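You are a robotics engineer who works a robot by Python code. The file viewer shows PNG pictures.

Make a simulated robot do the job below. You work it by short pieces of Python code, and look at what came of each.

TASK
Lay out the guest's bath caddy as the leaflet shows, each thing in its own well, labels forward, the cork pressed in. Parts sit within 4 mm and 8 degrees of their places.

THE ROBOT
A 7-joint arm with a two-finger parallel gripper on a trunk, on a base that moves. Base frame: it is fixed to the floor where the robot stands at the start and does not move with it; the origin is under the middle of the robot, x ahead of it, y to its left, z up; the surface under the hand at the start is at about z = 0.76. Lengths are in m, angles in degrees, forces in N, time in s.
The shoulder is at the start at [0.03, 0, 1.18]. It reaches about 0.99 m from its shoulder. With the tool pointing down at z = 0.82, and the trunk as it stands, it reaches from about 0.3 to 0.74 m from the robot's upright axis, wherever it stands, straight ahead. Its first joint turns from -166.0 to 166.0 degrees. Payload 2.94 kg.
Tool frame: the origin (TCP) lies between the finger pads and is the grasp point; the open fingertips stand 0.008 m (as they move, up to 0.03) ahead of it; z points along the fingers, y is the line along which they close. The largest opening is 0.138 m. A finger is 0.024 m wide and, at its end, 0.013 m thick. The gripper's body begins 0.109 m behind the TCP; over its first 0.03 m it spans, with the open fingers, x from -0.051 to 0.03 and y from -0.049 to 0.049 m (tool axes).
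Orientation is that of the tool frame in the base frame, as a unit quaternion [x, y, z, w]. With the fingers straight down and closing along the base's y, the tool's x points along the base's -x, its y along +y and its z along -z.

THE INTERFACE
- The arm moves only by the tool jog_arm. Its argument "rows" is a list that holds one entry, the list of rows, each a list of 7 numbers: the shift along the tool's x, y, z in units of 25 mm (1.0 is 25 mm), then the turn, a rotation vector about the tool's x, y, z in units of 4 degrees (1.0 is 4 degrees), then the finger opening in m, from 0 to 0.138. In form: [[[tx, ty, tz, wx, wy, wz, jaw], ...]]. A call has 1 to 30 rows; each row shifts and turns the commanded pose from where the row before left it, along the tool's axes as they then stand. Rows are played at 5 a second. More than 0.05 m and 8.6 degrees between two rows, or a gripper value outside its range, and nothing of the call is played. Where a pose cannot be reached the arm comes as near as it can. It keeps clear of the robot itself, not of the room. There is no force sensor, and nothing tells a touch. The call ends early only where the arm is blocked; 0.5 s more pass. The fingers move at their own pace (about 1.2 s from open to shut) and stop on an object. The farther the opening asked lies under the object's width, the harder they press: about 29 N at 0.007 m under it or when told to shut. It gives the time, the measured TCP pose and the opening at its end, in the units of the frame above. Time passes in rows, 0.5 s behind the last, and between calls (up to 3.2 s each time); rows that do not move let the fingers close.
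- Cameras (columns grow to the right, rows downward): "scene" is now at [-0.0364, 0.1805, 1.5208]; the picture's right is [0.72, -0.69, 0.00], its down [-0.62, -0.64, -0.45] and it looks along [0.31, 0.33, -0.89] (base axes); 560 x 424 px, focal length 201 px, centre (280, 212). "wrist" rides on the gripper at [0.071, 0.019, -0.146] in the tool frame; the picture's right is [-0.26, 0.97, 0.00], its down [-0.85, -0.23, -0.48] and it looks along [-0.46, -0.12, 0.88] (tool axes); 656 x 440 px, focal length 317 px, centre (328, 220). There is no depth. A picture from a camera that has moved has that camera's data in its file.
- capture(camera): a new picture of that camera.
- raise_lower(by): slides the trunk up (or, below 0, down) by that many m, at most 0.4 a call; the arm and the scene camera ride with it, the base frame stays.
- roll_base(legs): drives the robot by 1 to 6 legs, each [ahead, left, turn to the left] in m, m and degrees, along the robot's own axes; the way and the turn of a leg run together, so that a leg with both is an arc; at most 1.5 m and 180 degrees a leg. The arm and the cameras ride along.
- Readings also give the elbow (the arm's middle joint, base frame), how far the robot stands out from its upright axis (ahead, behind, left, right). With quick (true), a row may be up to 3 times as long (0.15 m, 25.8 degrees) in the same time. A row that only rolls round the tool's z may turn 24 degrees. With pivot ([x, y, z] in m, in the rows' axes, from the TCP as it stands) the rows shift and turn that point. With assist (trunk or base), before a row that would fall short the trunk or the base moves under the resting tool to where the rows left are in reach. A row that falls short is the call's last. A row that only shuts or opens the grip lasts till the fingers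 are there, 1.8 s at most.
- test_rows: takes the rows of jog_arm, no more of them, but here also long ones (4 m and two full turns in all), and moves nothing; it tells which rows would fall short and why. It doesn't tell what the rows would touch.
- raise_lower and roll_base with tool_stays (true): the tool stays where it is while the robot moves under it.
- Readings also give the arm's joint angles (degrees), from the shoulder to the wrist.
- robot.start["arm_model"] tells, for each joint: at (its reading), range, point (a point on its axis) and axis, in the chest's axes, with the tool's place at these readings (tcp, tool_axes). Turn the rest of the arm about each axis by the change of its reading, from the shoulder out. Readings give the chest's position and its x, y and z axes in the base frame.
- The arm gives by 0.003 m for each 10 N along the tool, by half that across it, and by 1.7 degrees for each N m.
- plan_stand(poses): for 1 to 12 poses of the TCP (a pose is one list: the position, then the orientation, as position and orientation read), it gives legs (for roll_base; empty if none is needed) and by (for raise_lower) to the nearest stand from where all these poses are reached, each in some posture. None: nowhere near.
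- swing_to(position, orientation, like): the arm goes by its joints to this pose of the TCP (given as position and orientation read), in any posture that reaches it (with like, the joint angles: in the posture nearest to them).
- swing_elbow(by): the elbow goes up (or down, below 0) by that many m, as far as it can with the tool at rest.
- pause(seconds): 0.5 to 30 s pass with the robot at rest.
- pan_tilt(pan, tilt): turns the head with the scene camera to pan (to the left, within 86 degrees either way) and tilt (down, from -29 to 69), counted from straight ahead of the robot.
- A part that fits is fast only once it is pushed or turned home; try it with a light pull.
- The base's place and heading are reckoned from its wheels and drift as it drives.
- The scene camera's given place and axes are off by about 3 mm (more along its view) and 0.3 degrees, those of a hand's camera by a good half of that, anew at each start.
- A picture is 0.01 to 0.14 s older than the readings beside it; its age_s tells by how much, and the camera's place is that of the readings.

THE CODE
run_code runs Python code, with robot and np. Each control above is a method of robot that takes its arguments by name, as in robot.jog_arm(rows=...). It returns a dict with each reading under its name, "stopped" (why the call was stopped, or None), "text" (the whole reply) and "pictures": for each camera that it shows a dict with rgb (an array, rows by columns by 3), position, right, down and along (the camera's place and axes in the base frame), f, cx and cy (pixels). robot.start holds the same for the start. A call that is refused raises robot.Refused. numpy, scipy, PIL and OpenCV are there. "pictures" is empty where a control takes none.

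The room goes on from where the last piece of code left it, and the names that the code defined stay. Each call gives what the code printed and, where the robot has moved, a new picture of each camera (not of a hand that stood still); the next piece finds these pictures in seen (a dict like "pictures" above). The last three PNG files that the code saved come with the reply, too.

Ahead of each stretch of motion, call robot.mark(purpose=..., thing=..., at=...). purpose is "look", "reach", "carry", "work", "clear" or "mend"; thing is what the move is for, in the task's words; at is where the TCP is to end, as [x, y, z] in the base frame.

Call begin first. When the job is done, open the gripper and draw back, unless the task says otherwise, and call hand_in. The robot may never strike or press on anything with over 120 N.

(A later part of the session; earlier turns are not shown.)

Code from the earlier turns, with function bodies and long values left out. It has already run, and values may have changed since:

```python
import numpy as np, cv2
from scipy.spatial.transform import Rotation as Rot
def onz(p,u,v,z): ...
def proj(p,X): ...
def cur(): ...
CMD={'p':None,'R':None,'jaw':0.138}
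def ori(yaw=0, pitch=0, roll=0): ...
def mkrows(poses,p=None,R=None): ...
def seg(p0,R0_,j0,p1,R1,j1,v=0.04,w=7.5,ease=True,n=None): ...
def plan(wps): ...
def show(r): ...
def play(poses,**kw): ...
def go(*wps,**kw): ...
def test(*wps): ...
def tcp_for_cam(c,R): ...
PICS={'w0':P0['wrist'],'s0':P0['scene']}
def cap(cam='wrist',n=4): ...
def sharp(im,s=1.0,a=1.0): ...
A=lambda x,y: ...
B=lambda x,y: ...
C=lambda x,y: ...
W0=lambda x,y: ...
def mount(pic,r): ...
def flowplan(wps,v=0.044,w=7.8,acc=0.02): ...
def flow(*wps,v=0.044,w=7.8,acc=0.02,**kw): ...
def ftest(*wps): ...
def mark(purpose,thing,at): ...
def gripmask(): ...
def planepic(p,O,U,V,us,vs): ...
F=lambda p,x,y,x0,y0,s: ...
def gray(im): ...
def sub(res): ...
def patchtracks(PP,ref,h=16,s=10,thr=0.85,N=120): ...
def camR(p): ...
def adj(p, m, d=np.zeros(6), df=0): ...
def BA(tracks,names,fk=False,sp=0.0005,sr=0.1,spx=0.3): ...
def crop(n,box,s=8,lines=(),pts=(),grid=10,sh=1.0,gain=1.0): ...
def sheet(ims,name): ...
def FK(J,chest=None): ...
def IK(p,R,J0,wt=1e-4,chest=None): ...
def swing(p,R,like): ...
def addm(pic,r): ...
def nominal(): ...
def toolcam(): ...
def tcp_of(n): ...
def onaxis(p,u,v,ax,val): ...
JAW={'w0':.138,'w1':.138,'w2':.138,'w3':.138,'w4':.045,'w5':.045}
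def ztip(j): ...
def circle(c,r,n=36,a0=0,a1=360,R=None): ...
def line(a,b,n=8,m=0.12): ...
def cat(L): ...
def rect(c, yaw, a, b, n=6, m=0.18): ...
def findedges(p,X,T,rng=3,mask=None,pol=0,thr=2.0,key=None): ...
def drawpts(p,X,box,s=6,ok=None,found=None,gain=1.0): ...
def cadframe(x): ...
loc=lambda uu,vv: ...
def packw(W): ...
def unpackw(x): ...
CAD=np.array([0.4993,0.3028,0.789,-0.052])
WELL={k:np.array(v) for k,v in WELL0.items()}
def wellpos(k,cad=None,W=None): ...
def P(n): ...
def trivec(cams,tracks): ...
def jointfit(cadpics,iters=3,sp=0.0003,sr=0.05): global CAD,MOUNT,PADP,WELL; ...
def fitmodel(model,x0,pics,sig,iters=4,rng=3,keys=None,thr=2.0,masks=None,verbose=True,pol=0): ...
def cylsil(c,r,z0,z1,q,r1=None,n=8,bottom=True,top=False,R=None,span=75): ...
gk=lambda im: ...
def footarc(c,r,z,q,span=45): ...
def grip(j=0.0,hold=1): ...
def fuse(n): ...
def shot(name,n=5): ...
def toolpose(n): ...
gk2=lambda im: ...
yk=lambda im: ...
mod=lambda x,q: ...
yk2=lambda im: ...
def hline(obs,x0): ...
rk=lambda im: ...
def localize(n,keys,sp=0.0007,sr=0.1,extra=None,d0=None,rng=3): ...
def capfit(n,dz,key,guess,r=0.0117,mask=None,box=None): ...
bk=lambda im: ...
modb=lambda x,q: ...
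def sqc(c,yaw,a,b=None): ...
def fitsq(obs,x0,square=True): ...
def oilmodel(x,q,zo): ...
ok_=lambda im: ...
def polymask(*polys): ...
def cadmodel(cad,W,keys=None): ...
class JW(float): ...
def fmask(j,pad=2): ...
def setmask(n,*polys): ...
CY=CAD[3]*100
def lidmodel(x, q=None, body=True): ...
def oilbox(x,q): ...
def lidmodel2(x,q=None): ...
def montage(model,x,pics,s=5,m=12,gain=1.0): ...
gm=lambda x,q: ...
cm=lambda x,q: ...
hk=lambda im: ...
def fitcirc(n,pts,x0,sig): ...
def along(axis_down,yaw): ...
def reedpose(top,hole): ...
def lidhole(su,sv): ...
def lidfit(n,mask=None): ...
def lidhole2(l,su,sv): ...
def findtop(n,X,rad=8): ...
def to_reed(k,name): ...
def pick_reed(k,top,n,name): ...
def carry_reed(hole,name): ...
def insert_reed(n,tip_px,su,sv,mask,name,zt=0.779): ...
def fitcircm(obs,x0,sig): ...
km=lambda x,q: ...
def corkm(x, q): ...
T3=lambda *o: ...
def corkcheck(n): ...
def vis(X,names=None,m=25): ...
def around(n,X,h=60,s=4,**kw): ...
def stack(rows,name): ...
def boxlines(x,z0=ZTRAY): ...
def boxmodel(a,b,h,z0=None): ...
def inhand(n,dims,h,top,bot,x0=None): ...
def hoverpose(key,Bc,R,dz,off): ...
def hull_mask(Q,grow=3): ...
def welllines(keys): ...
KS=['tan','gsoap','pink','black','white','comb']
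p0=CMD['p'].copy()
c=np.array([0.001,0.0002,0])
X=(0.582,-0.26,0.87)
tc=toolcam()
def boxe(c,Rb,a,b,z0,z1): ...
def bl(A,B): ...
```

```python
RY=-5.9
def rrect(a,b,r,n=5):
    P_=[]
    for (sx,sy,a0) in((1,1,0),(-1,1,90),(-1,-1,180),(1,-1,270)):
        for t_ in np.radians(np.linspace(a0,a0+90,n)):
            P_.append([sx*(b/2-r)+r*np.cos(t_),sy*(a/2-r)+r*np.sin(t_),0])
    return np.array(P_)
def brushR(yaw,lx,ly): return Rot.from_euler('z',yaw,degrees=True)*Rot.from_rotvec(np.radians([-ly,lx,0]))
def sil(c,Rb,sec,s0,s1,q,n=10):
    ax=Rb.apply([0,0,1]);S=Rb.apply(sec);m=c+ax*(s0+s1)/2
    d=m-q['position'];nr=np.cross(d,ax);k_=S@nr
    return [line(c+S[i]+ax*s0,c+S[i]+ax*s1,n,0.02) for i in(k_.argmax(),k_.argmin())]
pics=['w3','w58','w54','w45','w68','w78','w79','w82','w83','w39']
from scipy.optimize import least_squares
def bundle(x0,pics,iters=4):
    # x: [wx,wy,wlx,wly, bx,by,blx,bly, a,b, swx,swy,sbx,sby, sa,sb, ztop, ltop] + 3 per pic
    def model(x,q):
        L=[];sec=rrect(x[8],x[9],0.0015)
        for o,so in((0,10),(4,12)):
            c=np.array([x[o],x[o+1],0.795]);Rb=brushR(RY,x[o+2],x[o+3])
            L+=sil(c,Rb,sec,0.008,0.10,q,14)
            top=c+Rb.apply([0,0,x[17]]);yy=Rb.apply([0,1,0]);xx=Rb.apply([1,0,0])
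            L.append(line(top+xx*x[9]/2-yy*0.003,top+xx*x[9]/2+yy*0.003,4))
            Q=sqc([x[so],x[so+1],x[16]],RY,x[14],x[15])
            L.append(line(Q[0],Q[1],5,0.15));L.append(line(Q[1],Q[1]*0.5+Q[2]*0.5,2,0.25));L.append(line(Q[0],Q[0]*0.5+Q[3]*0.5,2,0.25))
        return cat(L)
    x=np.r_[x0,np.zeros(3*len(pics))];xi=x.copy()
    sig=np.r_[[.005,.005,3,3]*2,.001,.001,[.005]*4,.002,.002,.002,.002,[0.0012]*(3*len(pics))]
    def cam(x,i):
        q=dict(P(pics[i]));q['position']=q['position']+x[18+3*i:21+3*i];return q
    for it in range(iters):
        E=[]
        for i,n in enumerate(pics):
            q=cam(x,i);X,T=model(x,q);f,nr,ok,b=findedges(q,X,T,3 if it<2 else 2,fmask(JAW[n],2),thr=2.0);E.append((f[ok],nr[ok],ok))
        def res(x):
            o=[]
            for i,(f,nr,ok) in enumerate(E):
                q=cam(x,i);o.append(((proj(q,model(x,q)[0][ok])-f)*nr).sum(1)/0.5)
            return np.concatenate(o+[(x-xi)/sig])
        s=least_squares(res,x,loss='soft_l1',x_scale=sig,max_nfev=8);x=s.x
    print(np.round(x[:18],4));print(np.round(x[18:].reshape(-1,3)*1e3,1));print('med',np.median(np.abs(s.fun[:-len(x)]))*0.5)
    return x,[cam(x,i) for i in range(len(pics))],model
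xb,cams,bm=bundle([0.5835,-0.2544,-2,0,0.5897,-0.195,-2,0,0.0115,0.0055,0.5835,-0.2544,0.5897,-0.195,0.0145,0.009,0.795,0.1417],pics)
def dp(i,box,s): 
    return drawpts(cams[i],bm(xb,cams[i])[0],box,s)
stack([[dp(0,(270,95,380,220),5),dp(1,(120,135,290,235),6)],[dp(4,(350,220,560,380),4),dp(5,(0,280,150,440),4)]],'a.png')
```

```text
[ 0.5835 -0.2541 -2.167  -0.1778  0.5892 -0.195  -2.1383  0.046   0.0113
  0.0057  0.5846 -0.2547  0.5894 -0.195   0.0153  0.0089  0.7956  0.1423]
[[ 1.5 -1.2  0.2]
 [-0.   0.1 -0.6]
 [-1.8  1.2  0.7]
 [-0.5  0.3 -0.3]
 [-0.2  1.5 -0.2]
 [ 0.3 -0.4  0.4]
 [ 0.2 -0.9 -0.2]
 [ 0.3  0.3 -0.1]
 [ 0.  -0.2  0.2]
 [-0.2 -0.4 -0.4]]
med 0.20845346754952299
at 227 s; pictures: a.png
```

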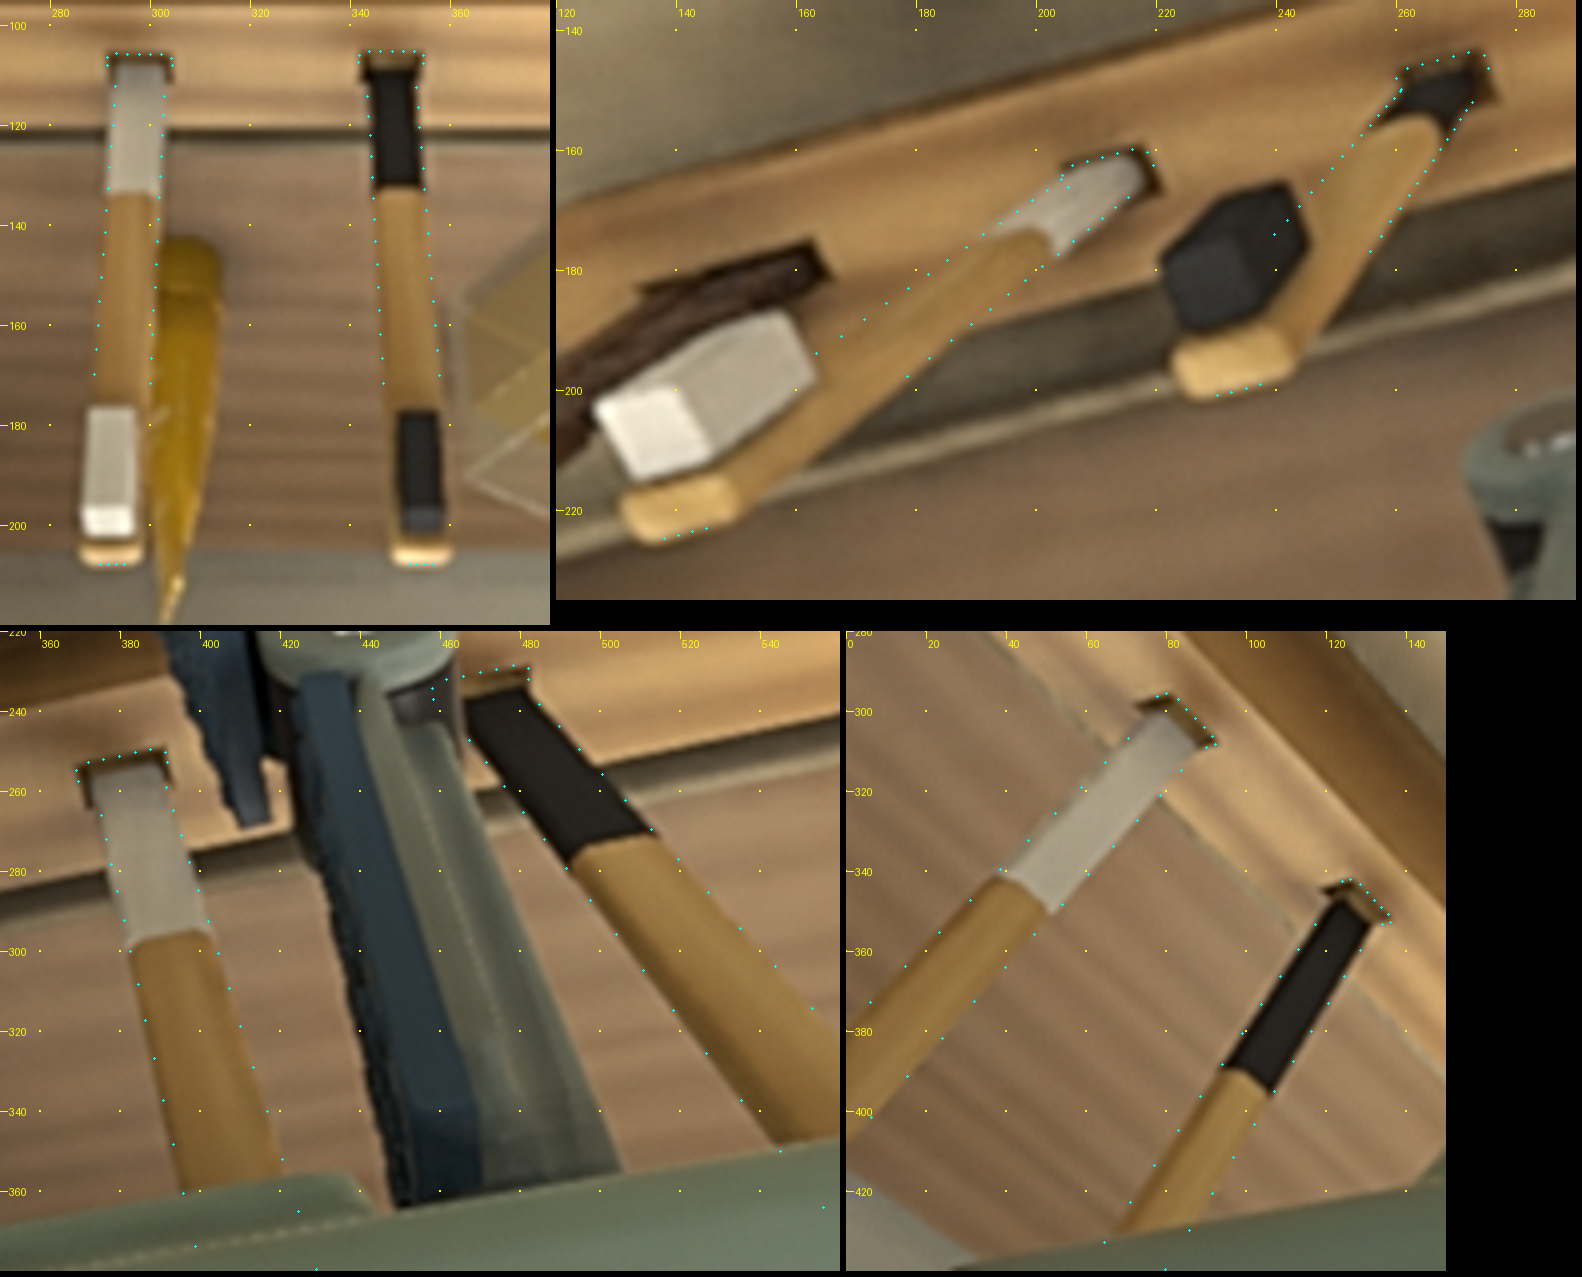

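```python
p0=CMD['p'].copy()
mark('clear','tan soap',p0+[0,0,0.06])
grip(0.034)
WB=dict(c=np.array([xb[0],xb[1],0.795]),R=brushR(RY,xb[2],xb[3]));BB=dict(c=np.array([xb[4],xb[5],0.795]),R=brushR(RY,xb[6],xb[7]));LT=xb[17]
Rw=ori(RY,2.15);axw=WB['R'].apply([0,0,1]);print(axw,Rw.apply([0,0,-1]))
gw=WB['c']+axw*(LT-0.030)
pre=gw+axw*0.072-np.array([0.001,-0.001,-0.001])
w=[dict(p=p0+[0,0,0.055],r=0.02,v=0.03),dict(p=[0.42,0.13,0.94],R=ori(62),r=0.05),dict(p=[0.52,-0.17,0.995],R=ori(5,2),j=0.030,r=0.06),dict(p=pre+[-0.006,0.008,0.012],R=Rw,r=0.012),dict(p=pre)]
rt=ftest(*w)
def brushlines(B): 
    A_,B_=boxe(B['c'],B['R'],0.0113,0.0057,0,LT);return bl(A_,B_)
if 'every row is in reach' in rt['text']:
    mark('reach','white toothbrush',gw)
    flow(*w);shot('w86')
    sheet([crop('w86',(200,60,460,320),4,lines=brushlines(WB)+brushlines(BB),grid=20)],'a.png')
    s=cap('scene',8);PICS['s7']=s;sheet([crop(s,(175,165,315,245),12,grid=0)],'b.png')
```

```text
t 227.6 p [0.4108, 0.2462, 0.8323] q [-0.676, 0.737, 0.003, 0.0] open 0.0334 J [-16.3, 47.4, 20.1, 110.8, -32.5, 27.5, -25.5] stopped None chest [-0.0002, -0.0005, 1.1797] base [-0.0003, 0.0011, -0.0]
err mm [ 1.8 -0.3  2.2] deg [0.25 0.23 0.3 ]
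[-0.0379  0.0008  0.9993] [-0.0373  0.0039  0.9993]
17 rows: every row is in reach
t 231.4 p [0.5774, -0.2551, 0.9788] q [0.051, 0.999, 0.0, 0.018] open 0.0297 J [28.8, 45.6, 5.8, 76.8, -4.1, 55.8, -16.8] stopped None chest [-0.0002, -0.0005, 1.18] base [-0.0003, 0.0011, -0.0]
err mm [ 1.9 -2.2 -1.4] deg [0.11 0.08 0.06]
w86 cam-derived tcp [ 0.5781 -0.2551  0.9783] minus cmd [ 2.6 -2.2 -1.9] [0.11 0.03 0.16]
at 231 s; pictures: scene, wrist, a.png, b.png
```

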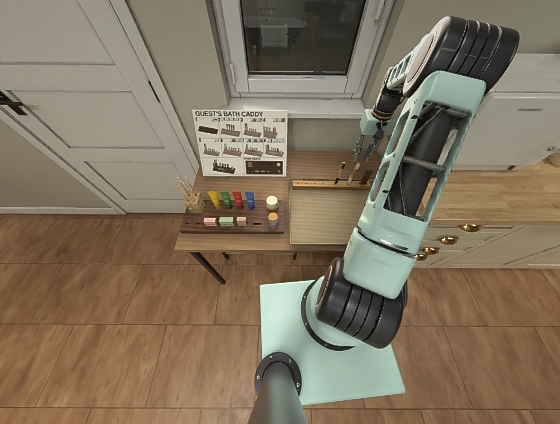

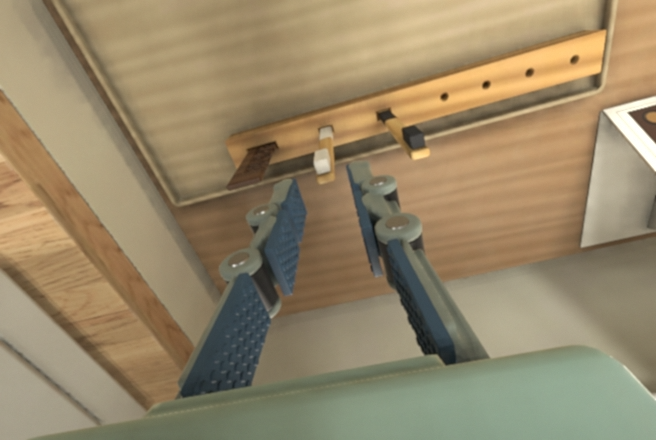

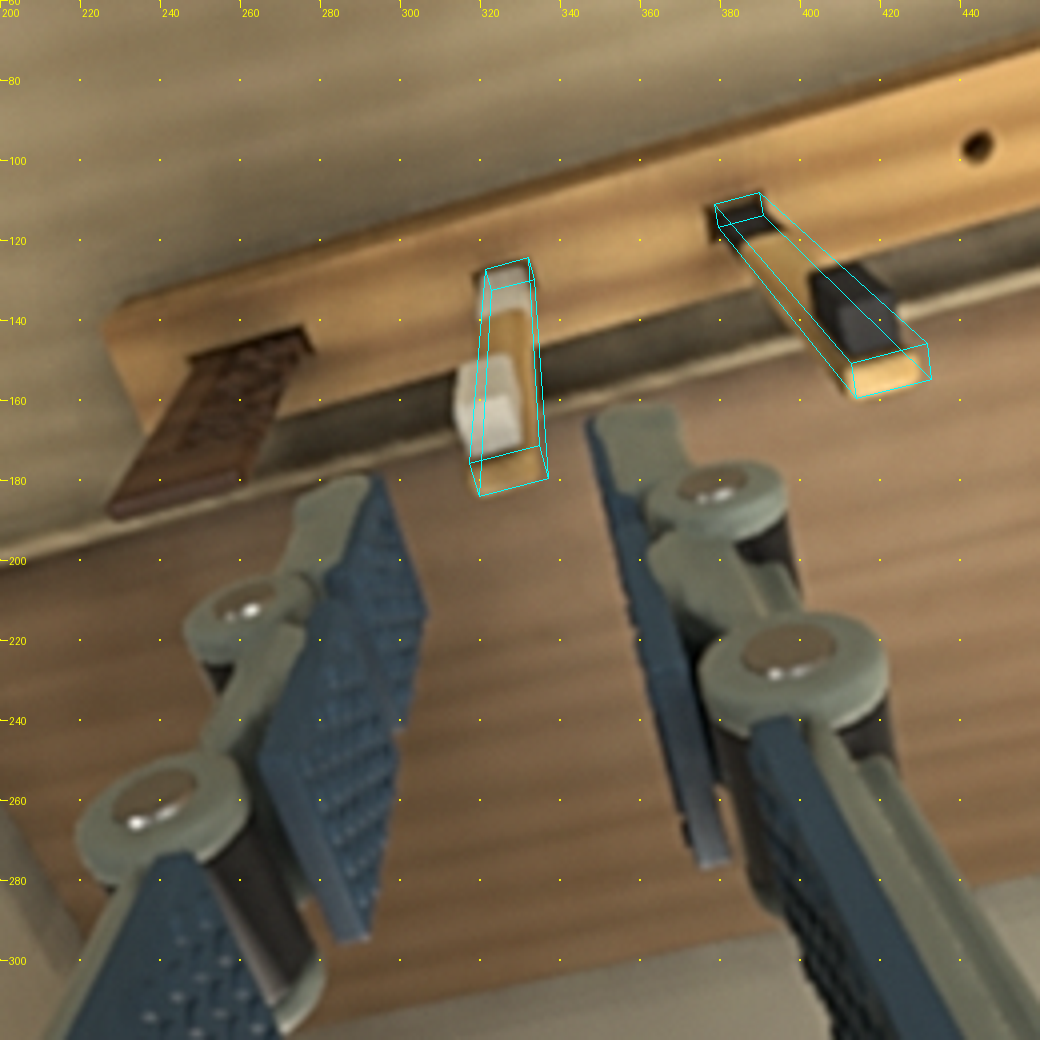

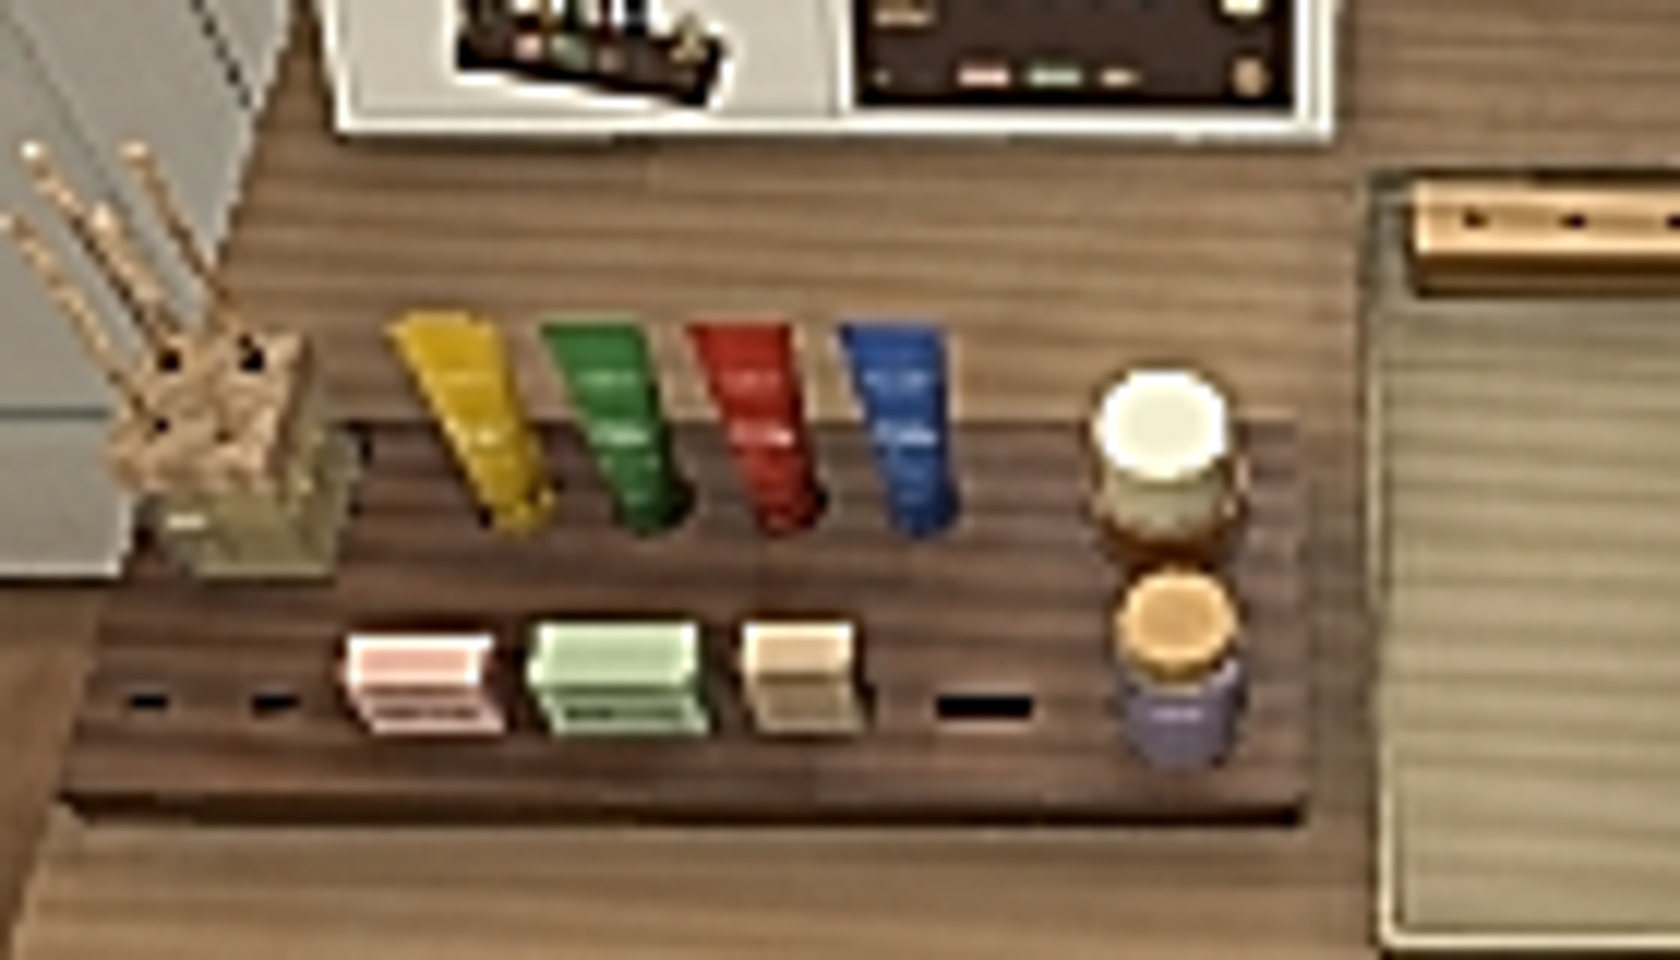

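```python
off=toolpose('w86')[0]-CMD['p'];print(off)
tgt=gw-off+np.array([0.0003,-0.0003,0])
flow(dict(p=tgt+axw*0.05,r=0.005,v=0.02),dict(p=tgt,v=0.024))
r=grip(0.0)
shot('w87')
sheet([crop('w87',(270,110,390,300),6,lines=brushlines(WB)+brushlines(BB),grid=10),crop('w87',(270,110,390,300),6,grid=10)],'a.png')
print(toolpose('w87')[0],gw)
```

```text
[ 0.0023 -0.0022 -0.0017]
t 232.9 p [0.5805, -0.2533, 0.9071] q [0.05, 0.999, -0.001, 0.02] open 0.0297 J [28.3, 51.8, 5.2, 77.9, -4.5, 48.4, -16.5] stopped None chest [-0.0001, -0.0004, 1.18] base [-0.0003, 0.0011, -0.0]
err mm [ 3.3 -1.2 -1.8] deg [-0.01 -0.14  0.17]
t 233.6 p [0.5805, -0.2534, 0.9072] q [0.05, 0.999, -0.001, 0.02] open 0.0123 J [28.3, 51.8, 5.2, 78.0, -4.5, 48.3, -16.5] stopped None chest [-0.0002, -0.0005, 1.18] base [-0.0003, 0.0011, -0.0]
err mm [ 3.3 -1.3 -1.7] deg [-0.01 -0.14  0.17]
w87 cam-derived tcp [ 0.5798 -0.2532  0.9065] minus cmd [ 2.6 -1.1 -2.4] [-0.   -0.04  0.22]
[ 0.5801 -0.2533  0.9069] [ 0.5792 -0.254   0.9073]
at 234 s; pictures: scene, wrist, a.png
```

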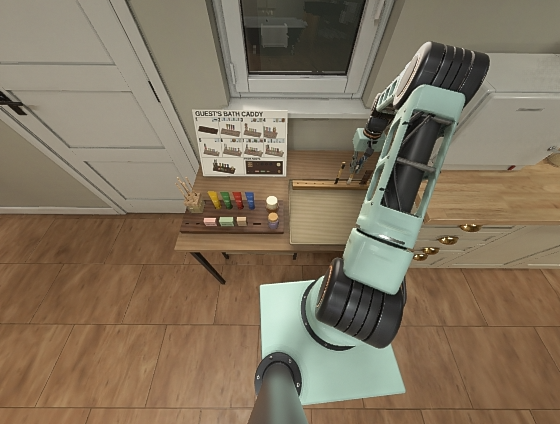

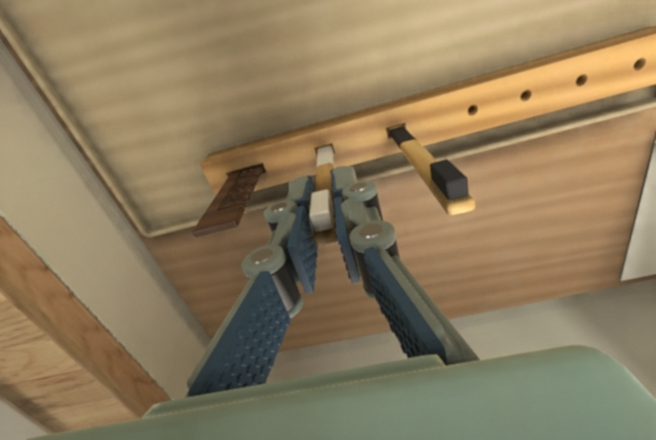

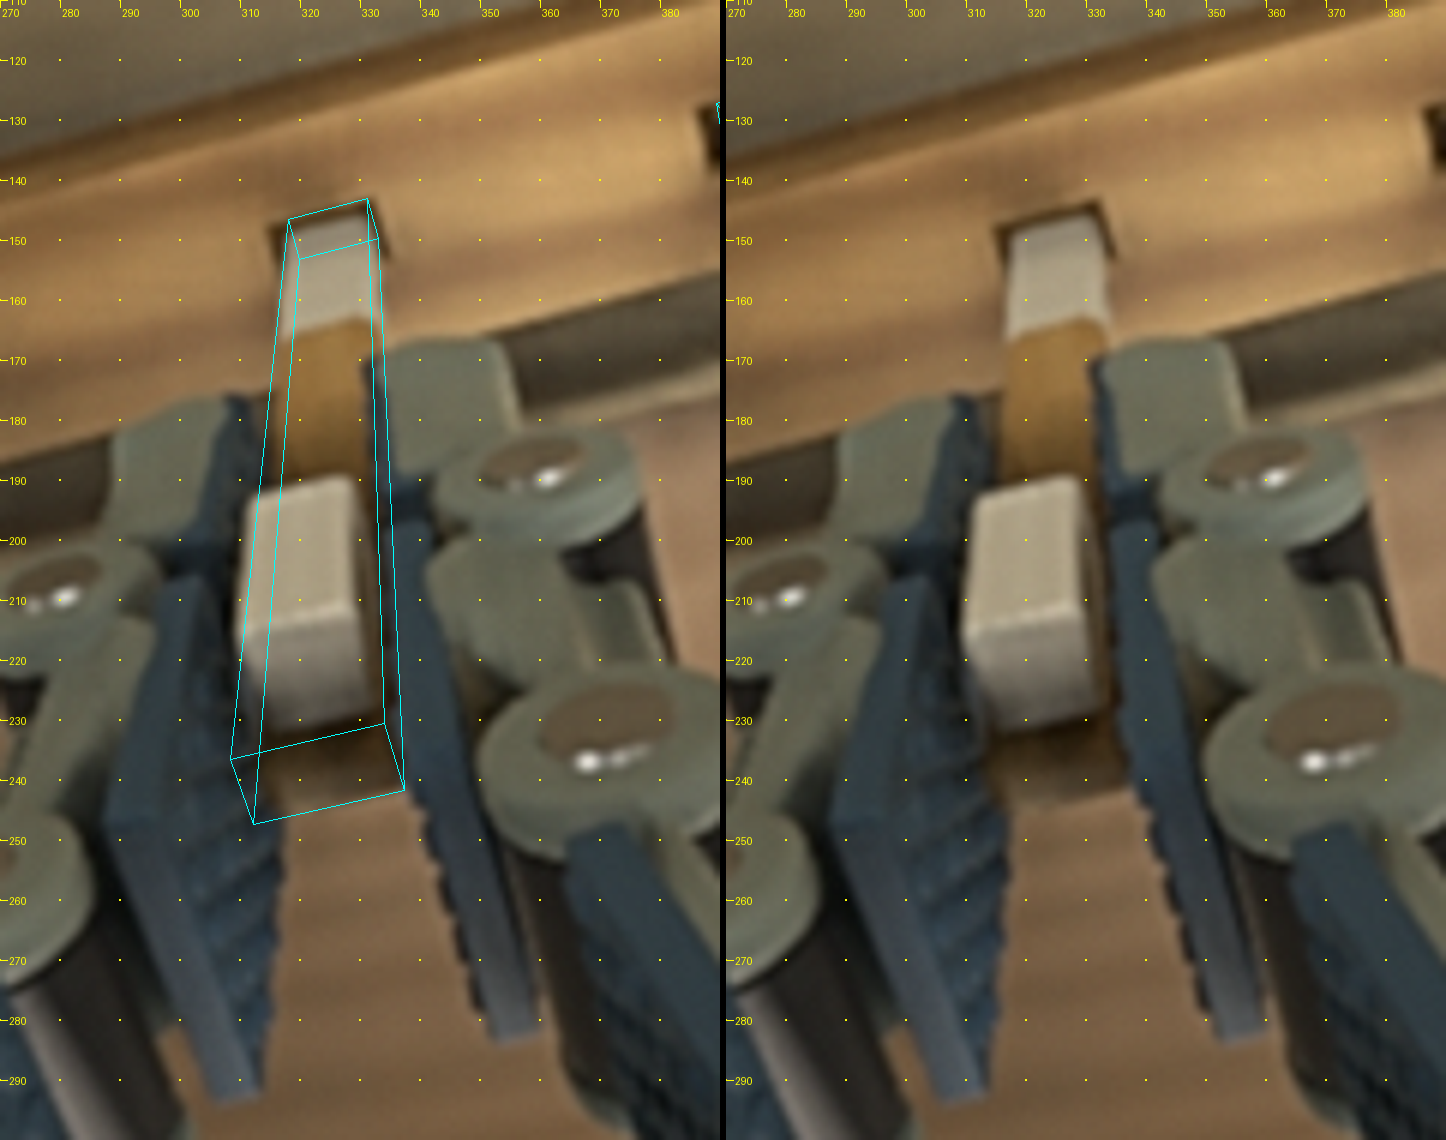

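```python
R5=ori(CY)
OFF=np.array([0.002,-0.0015,-0.001])
hv=hoverpose('white',np.array([0,0,0.139]),R5,0.008,OFF);print(hv)
mark('carry','white toothbrush',hv-[0,0,0.024])
p0=CMD['p'].copy()
w=[dict(p=p0+axw*0.034,r=0.002,v=0.014),dict(p=p0+axw*0.055,r=0.015,v=0.03),dict(p=[0.50,-0.225,1.005],r=0.04),dict(p=[0.42,0.05,1.015],R=R5,r=0.1),dict(p=[0.415,0.36,1.005],r=0.06),dict(p=hv+[0,0,0.045],r=0.03),dict(p=hv,v=0.02)]
ps=flowplan(w)
for q in ps: print(np.round(q[0],3))
rt=ftest(*w)
if 'every row is in reach' in rt['text']:
    play(ps);shot('w88')
    sheet([crop('w88',(100,20,400,280),3.4,lines=welllines(KS),grid=20),crop('w88',(290,115,360,195),12,lines=welllines(KS),grid=10)],'a.png')
    sheet([crop('w88',(290,115,360,195),12,grid=10),crop('w88',(290,170,360,260),10,grid=10,gain=1.5)],'b.png')
```

```text
[0.429  0.4796 0.9346]
[ 0.577 -0.252  0.92 ]
[ 0.576 -0.252  0.934]
[ 0.576 -0.252  0.949]
[ 0.56  -0.247  0.972]
[ 0.524 -0.233  0.992]
[ 0.496 -0.204  1.005]
[ 0.482 -0.162  1.007]
[ 0.469 -0.12   1.009]
[ 0.457 -0.078  1.01 ]
[ 0.445 -0.035  1.012]
[0.434 0.007 1.013]
[0.427 0.051 1.013]
[0.421 0.094 1.013]
[0.419 0.138 1.012]
[0.418 0.182 1.011]
[0.417 0.226 1.009]
[0.416 0.27  1.008]
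[0.416 0.314 1.006]
[0.417 0.358 1.003]
[0.42  0.401 0.996]
[0.424 0.441 0.988]
[0.428 0.468 0.979]
[0.429 0.479 0.963]
[0.429 0.48  0.944]
[0.429 0.48  0.935]
25 rows: every row is in reach
t 239.0 p [0.4299, 0.4795, 0.9349] q [0.042, 0.999, 0.002, -0.001] open 0.0123 J [-41.9, 54.4, 14.8, 69.1, -14.0, 58.1, 62.9] stopped None chest [-0.0002, -0.0004, 1.1797] base [-0.0003, 0.0011, -0.0]
err mm [ 0.9 -0.1  0.3] deg [0.23 0.1  0.43]
w88 cam-derived tcp [0.4291 0.4788 0.9342] minus cmd [ 0.1 -0.9 -0.4] [0.14 0.03 0.41]
at 239 s; pictures: scene, wrist, a.png, b.png
```

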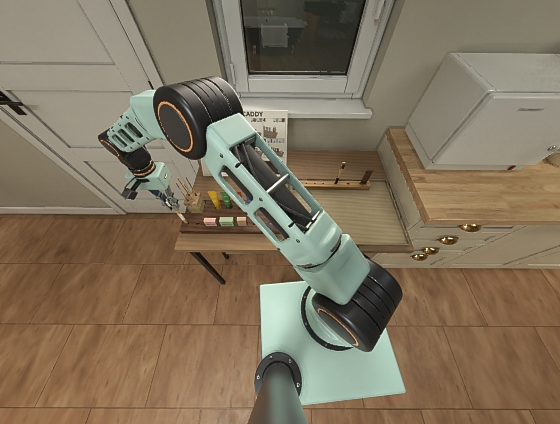

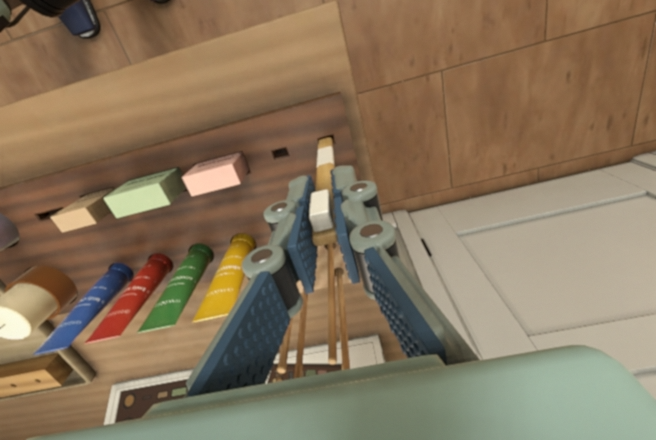

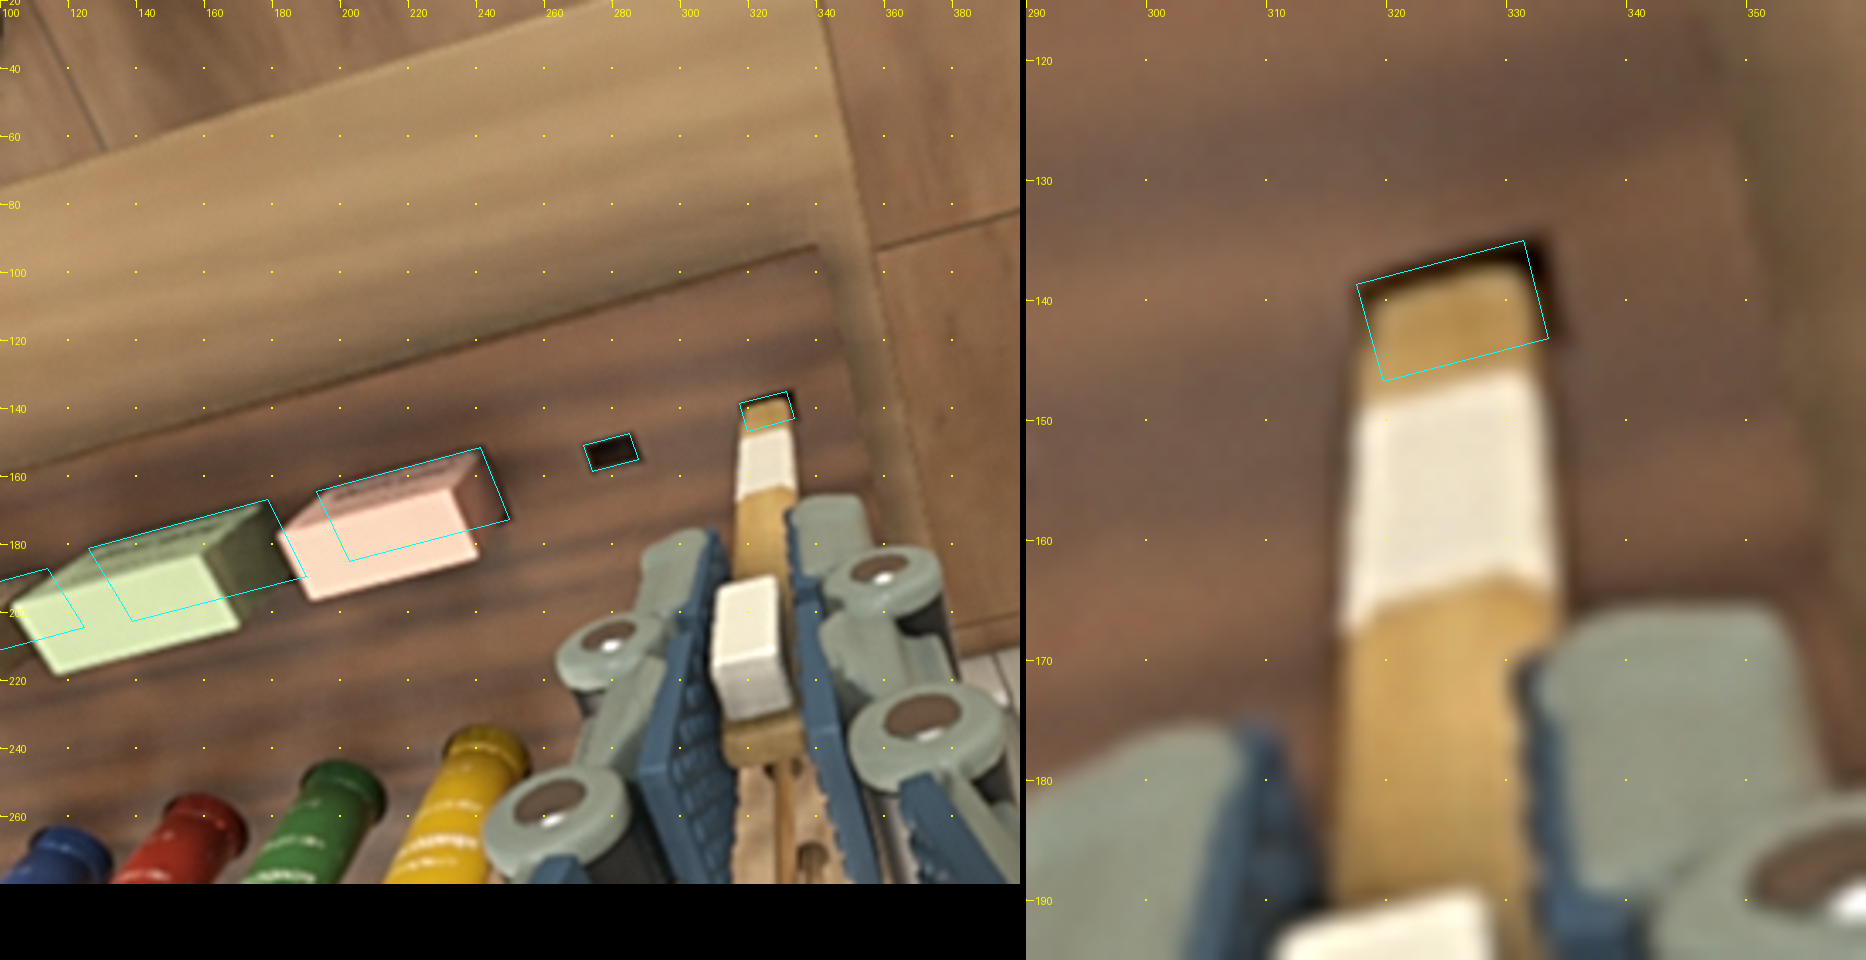

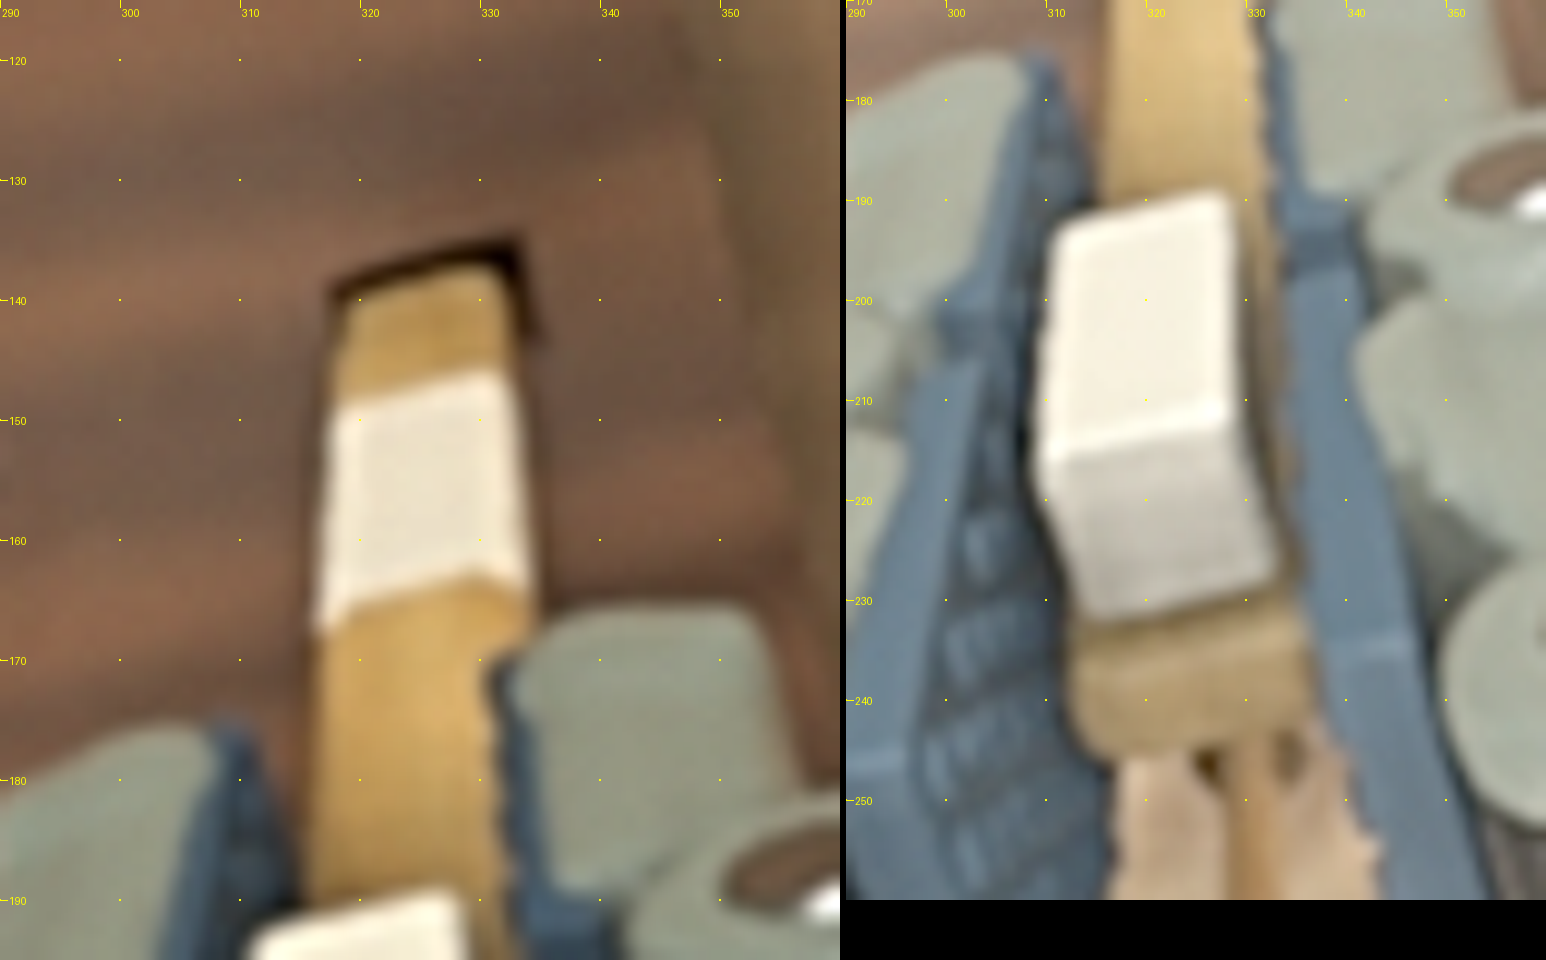

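```python
tc=toolcam()
def tpt(u,v,z): return np.round(onaxis(tc,u,v,2,z)*1e3,2)
print('top back',tpt(325.7,244,-0.030),'top front',tpt(323.3,234.2,-0.030))
for z in (0.131,0.135,0.139): print('foot front',tpt(325,138.2,z))
for z in (0.108,0.112,0.116): print('band low',tpt(324.3,147.2,z))
for z in (0.07,0.075,0.08): print('band up',tpt(324,164.2,z))
X,res=T3(('w3',296.3,133.3),('w68',392.5,296.2),('w78',44.5,344.5),('w86',325.3,138.2),('w87',324.3,164.2));print('band up world',X,res)
p87,R87=toolpose('w87');print('in tool',R87.inv().apply(X-p87)*1e3)
print('slot front edge in tool',R87.inv().apply(onz(P('w87'),323.7,145.2,0.7956)-p87)*1e3, onz(P('w87'),323.7,145.2,0.7956))
m=polymask([(315,136),(335,132),(340,260),(305,260)])
localize('w88',['black','outline'],sp=0.0015,sr=0.15,extra=polymask([(0,170),(250,150),(260,440),(0,440)])|polymask([(300,160),(400,150),(400,440),(250,440)]),rng=3)
p,R=toolpose('w88')
for z in (0.131,0.135,0.139):
    ft=onaxis(tc,325,138.2,2,z)-np.array([0.0029,0,0]);d=R.apply(ft)+p-wellpos('white');print(z,np.round(ft*1e3,2),'foot - well',np.round(d*1e3,2))
OL=sqc(cadframe(CAD)[0]+cadframe(CAD)[1]*WELL['outline'][0]+cadframe(CAD)[2]*WELL['outline'][1],CY,WELL['outline'][2],WELL['outline'][3])[[0,1,2,3,0]]
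sheet([crop('w88',(255,85,365,175),12,lines=welllines(KS)+[OL],grid=10)],'a.png')
```

```text
top back [ -2.16  -0.51 -30.  ] top front [  2.89  -0.19 -30.  ]
foot front [  4.57  -0.1  131.  ]
foot front [  3.64  -0.39 135.  ]
foot front [  2.7   -0.67 139.  ]
band low [  3.07  -0.94 108.  ]
band low [  2.03  -1.27 112.  ]
band low [  0.99  -1.59 116.  ]
band up [ 1.29 -1.31 70.  ]
band up [-0.28 -1.8  75.  ]
band up [-1.85 -2.28 80.  ]
band up world [ 0.5804 -0.2546  0.8395] [array([-1. ,  1.1]), array([ 1. , -1.7]), array([ 0.7, -0.5]), array([ 1. , -0.1]), array([-0.7, -0. ])]
in tool [ 2.2197 -1.3113 67.3025]
slot front edge in tool [  3.9615  -1.2347 111.1857] [ 0.5804 -0.2545  0.7956]
w88 delta [ 0.37 -0.75 -1.37] [-0.02 -0.    0.02] n 37 med px 0.2
0.131 [  1.67  -0.1  131.  ] foot - well [-3.15  0.82 15.6 ]
0.135 [  0.74  -0.39 135.  ] foot - well [-2.25  0.47 11.6 ]
0.139 [ -0.2   -0.67 139.  ] foot - well [-1.35  0.12  7.6 ]
at 239 s; pictures: a.png
```

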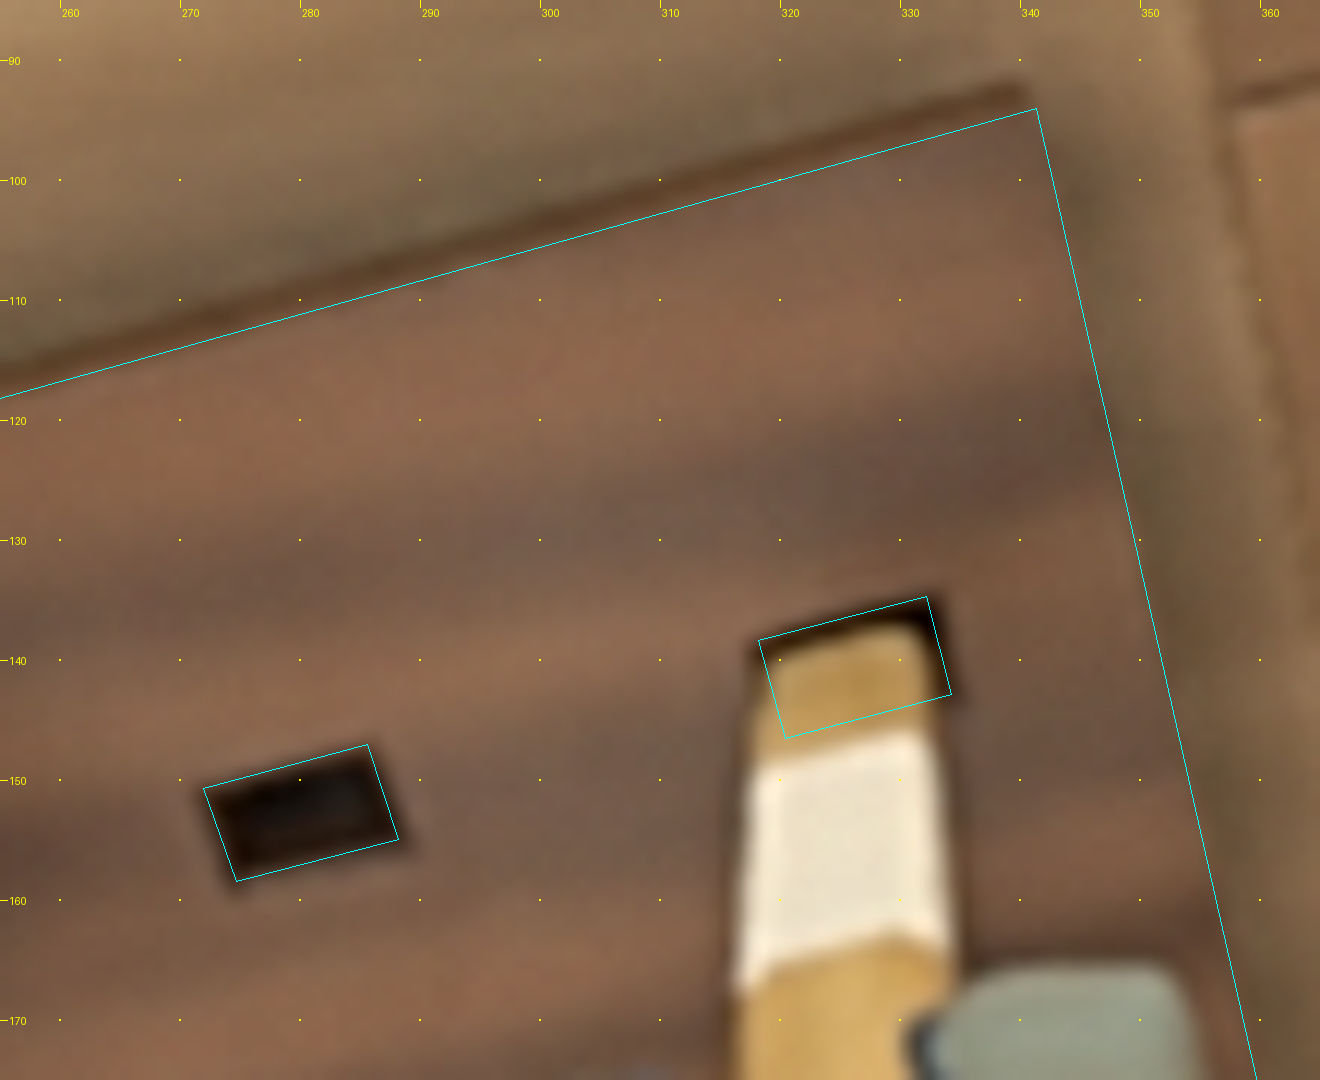

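```python
p0=CMD['p'].copy();c=np.array([0.0011,0.0001,0])
flow(dict(p=p0+c+[0,0,-0.002],r=0.001,v=0.003),dict(p=p0+c+[0,0,-0.016],r=0.001,v=0.005),dict(p=p0+c+[0,0,-0.0225],R=ori(CY-0.3,-0.5),v=0.004))
shot('w89')
sheet([crop('w89',(255,105,365,195),8,lines=welllines(KS)+[OL],grid=10),crop('w89',(290,125,360,260),8,grid=10)],'a.png')
```

```text
t 240.5 p [0.4304, 0.4785, 0.9146] q [0.046, 0.999, 0.002, -0.004] open 0.0123 J [-41.9, 56.5, 14.5, 68.4, -13.8, 56.8, 63.0] stopped None chest [-0.0004, -0.0009, 1.1798] base [-0.0003, 0.0011, -0.0]
err mm [ 0.3 -1.2  2.5] deg [ 0.2  -0.05  0.27]
w89 cam-derived tcp [0.4312 0.4775 0.9148] minus cmd [ 1.  -2.3  2.7] [0.11 0.02 0.08]
at 241 s; pictures: scene, wrist, a.png
```

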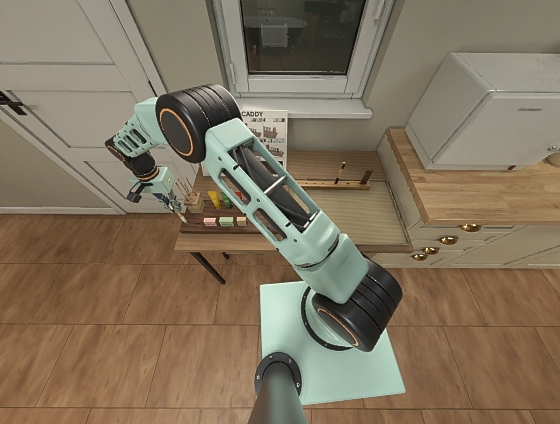

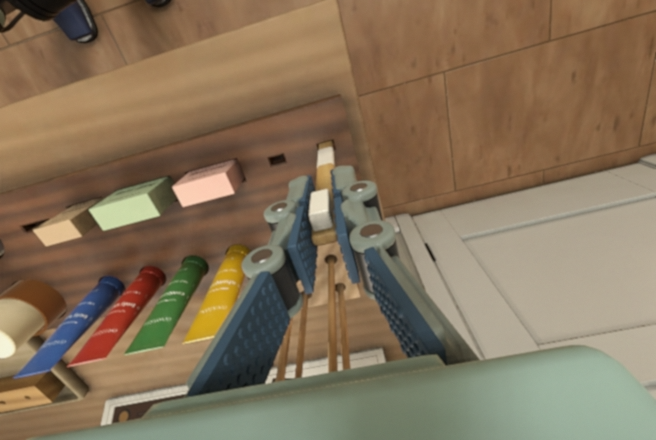

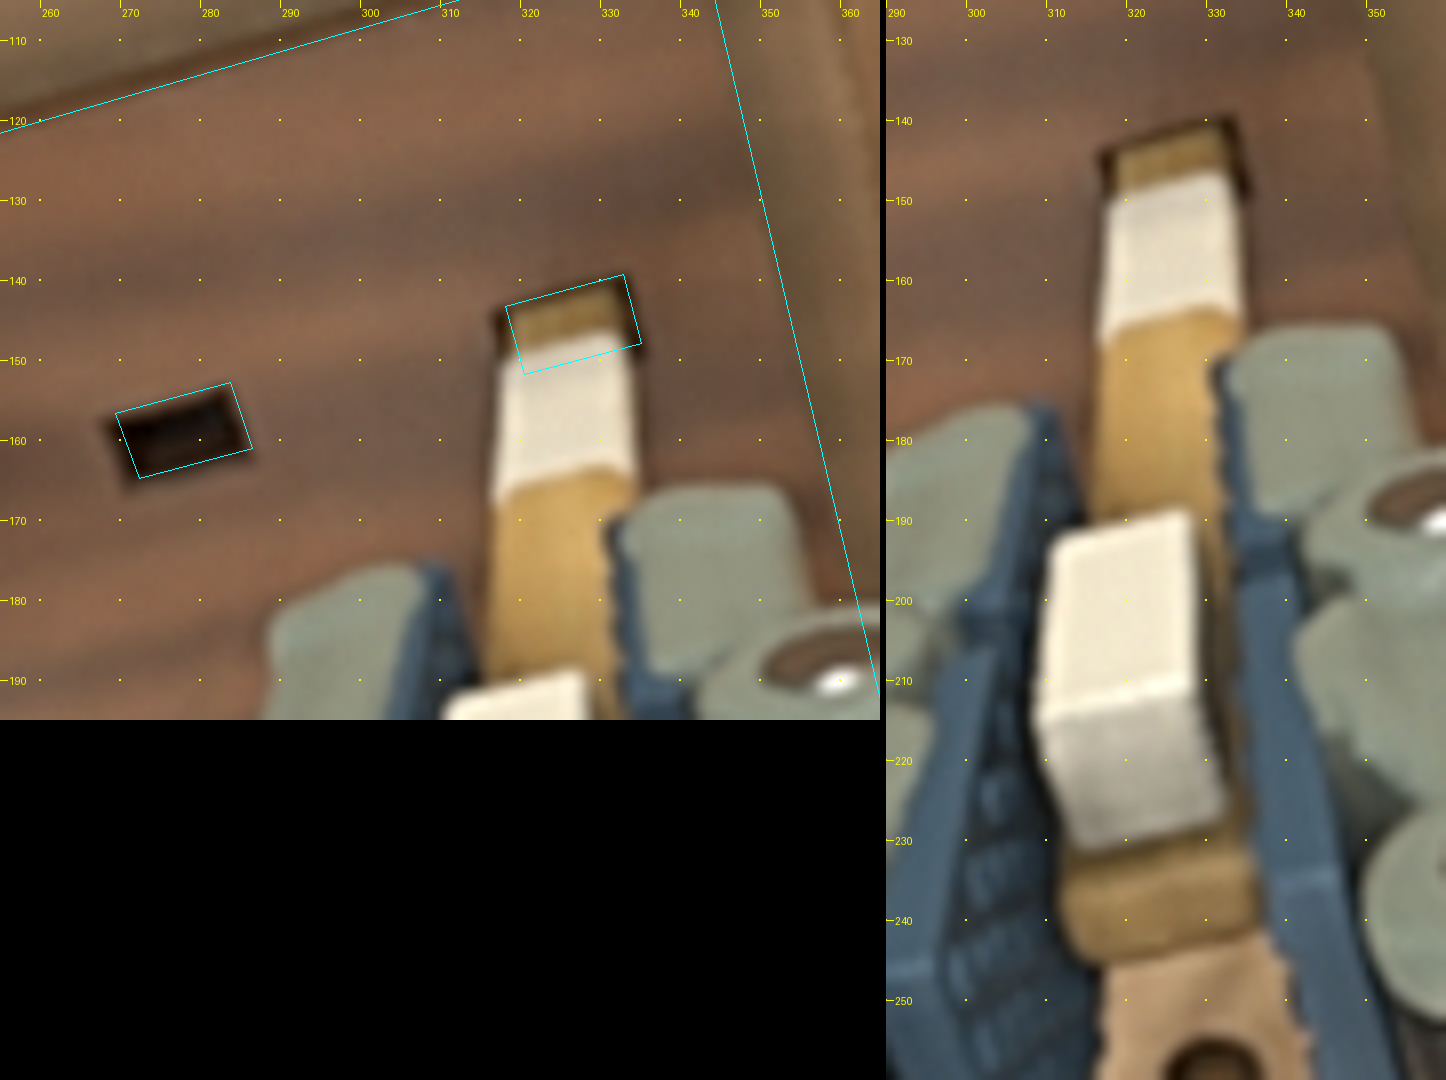

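```python
p0=CMD['p'].copy()
mark('clear','white toothbrush',p0+[0,0,0.075])
grip(0.028)
shot('w90')
sheet([crop('w89',(290,125,360,260),8,grid=10),crop('w90',(290,125,360,260),8,grid=10)],'a.png')
```

```text
t 241.1 p [0.4297, 0.4791, 0.9126] q [0.046, 0.999, 0.001, -0.005] open 0.0281 J [-41.9, 56.7, 14.4, 68.5, -13.8, 56.7, 63.1] stopped None chest [-0.0003, -0.0006, 1.1797] base [-0.0003, 0.0011, -0.0]
err mm [-0.4 -0.6  0.5] deg [0.1  0.07 0.27]
w90 cam-derived tcp [0.4306 0.4786 0.9133] minus cmd [ 0.5 -1.1  1.2] [ 0.07 -0.04  0.15]
at 241 s; pictures: scene, wrist, a.png
```

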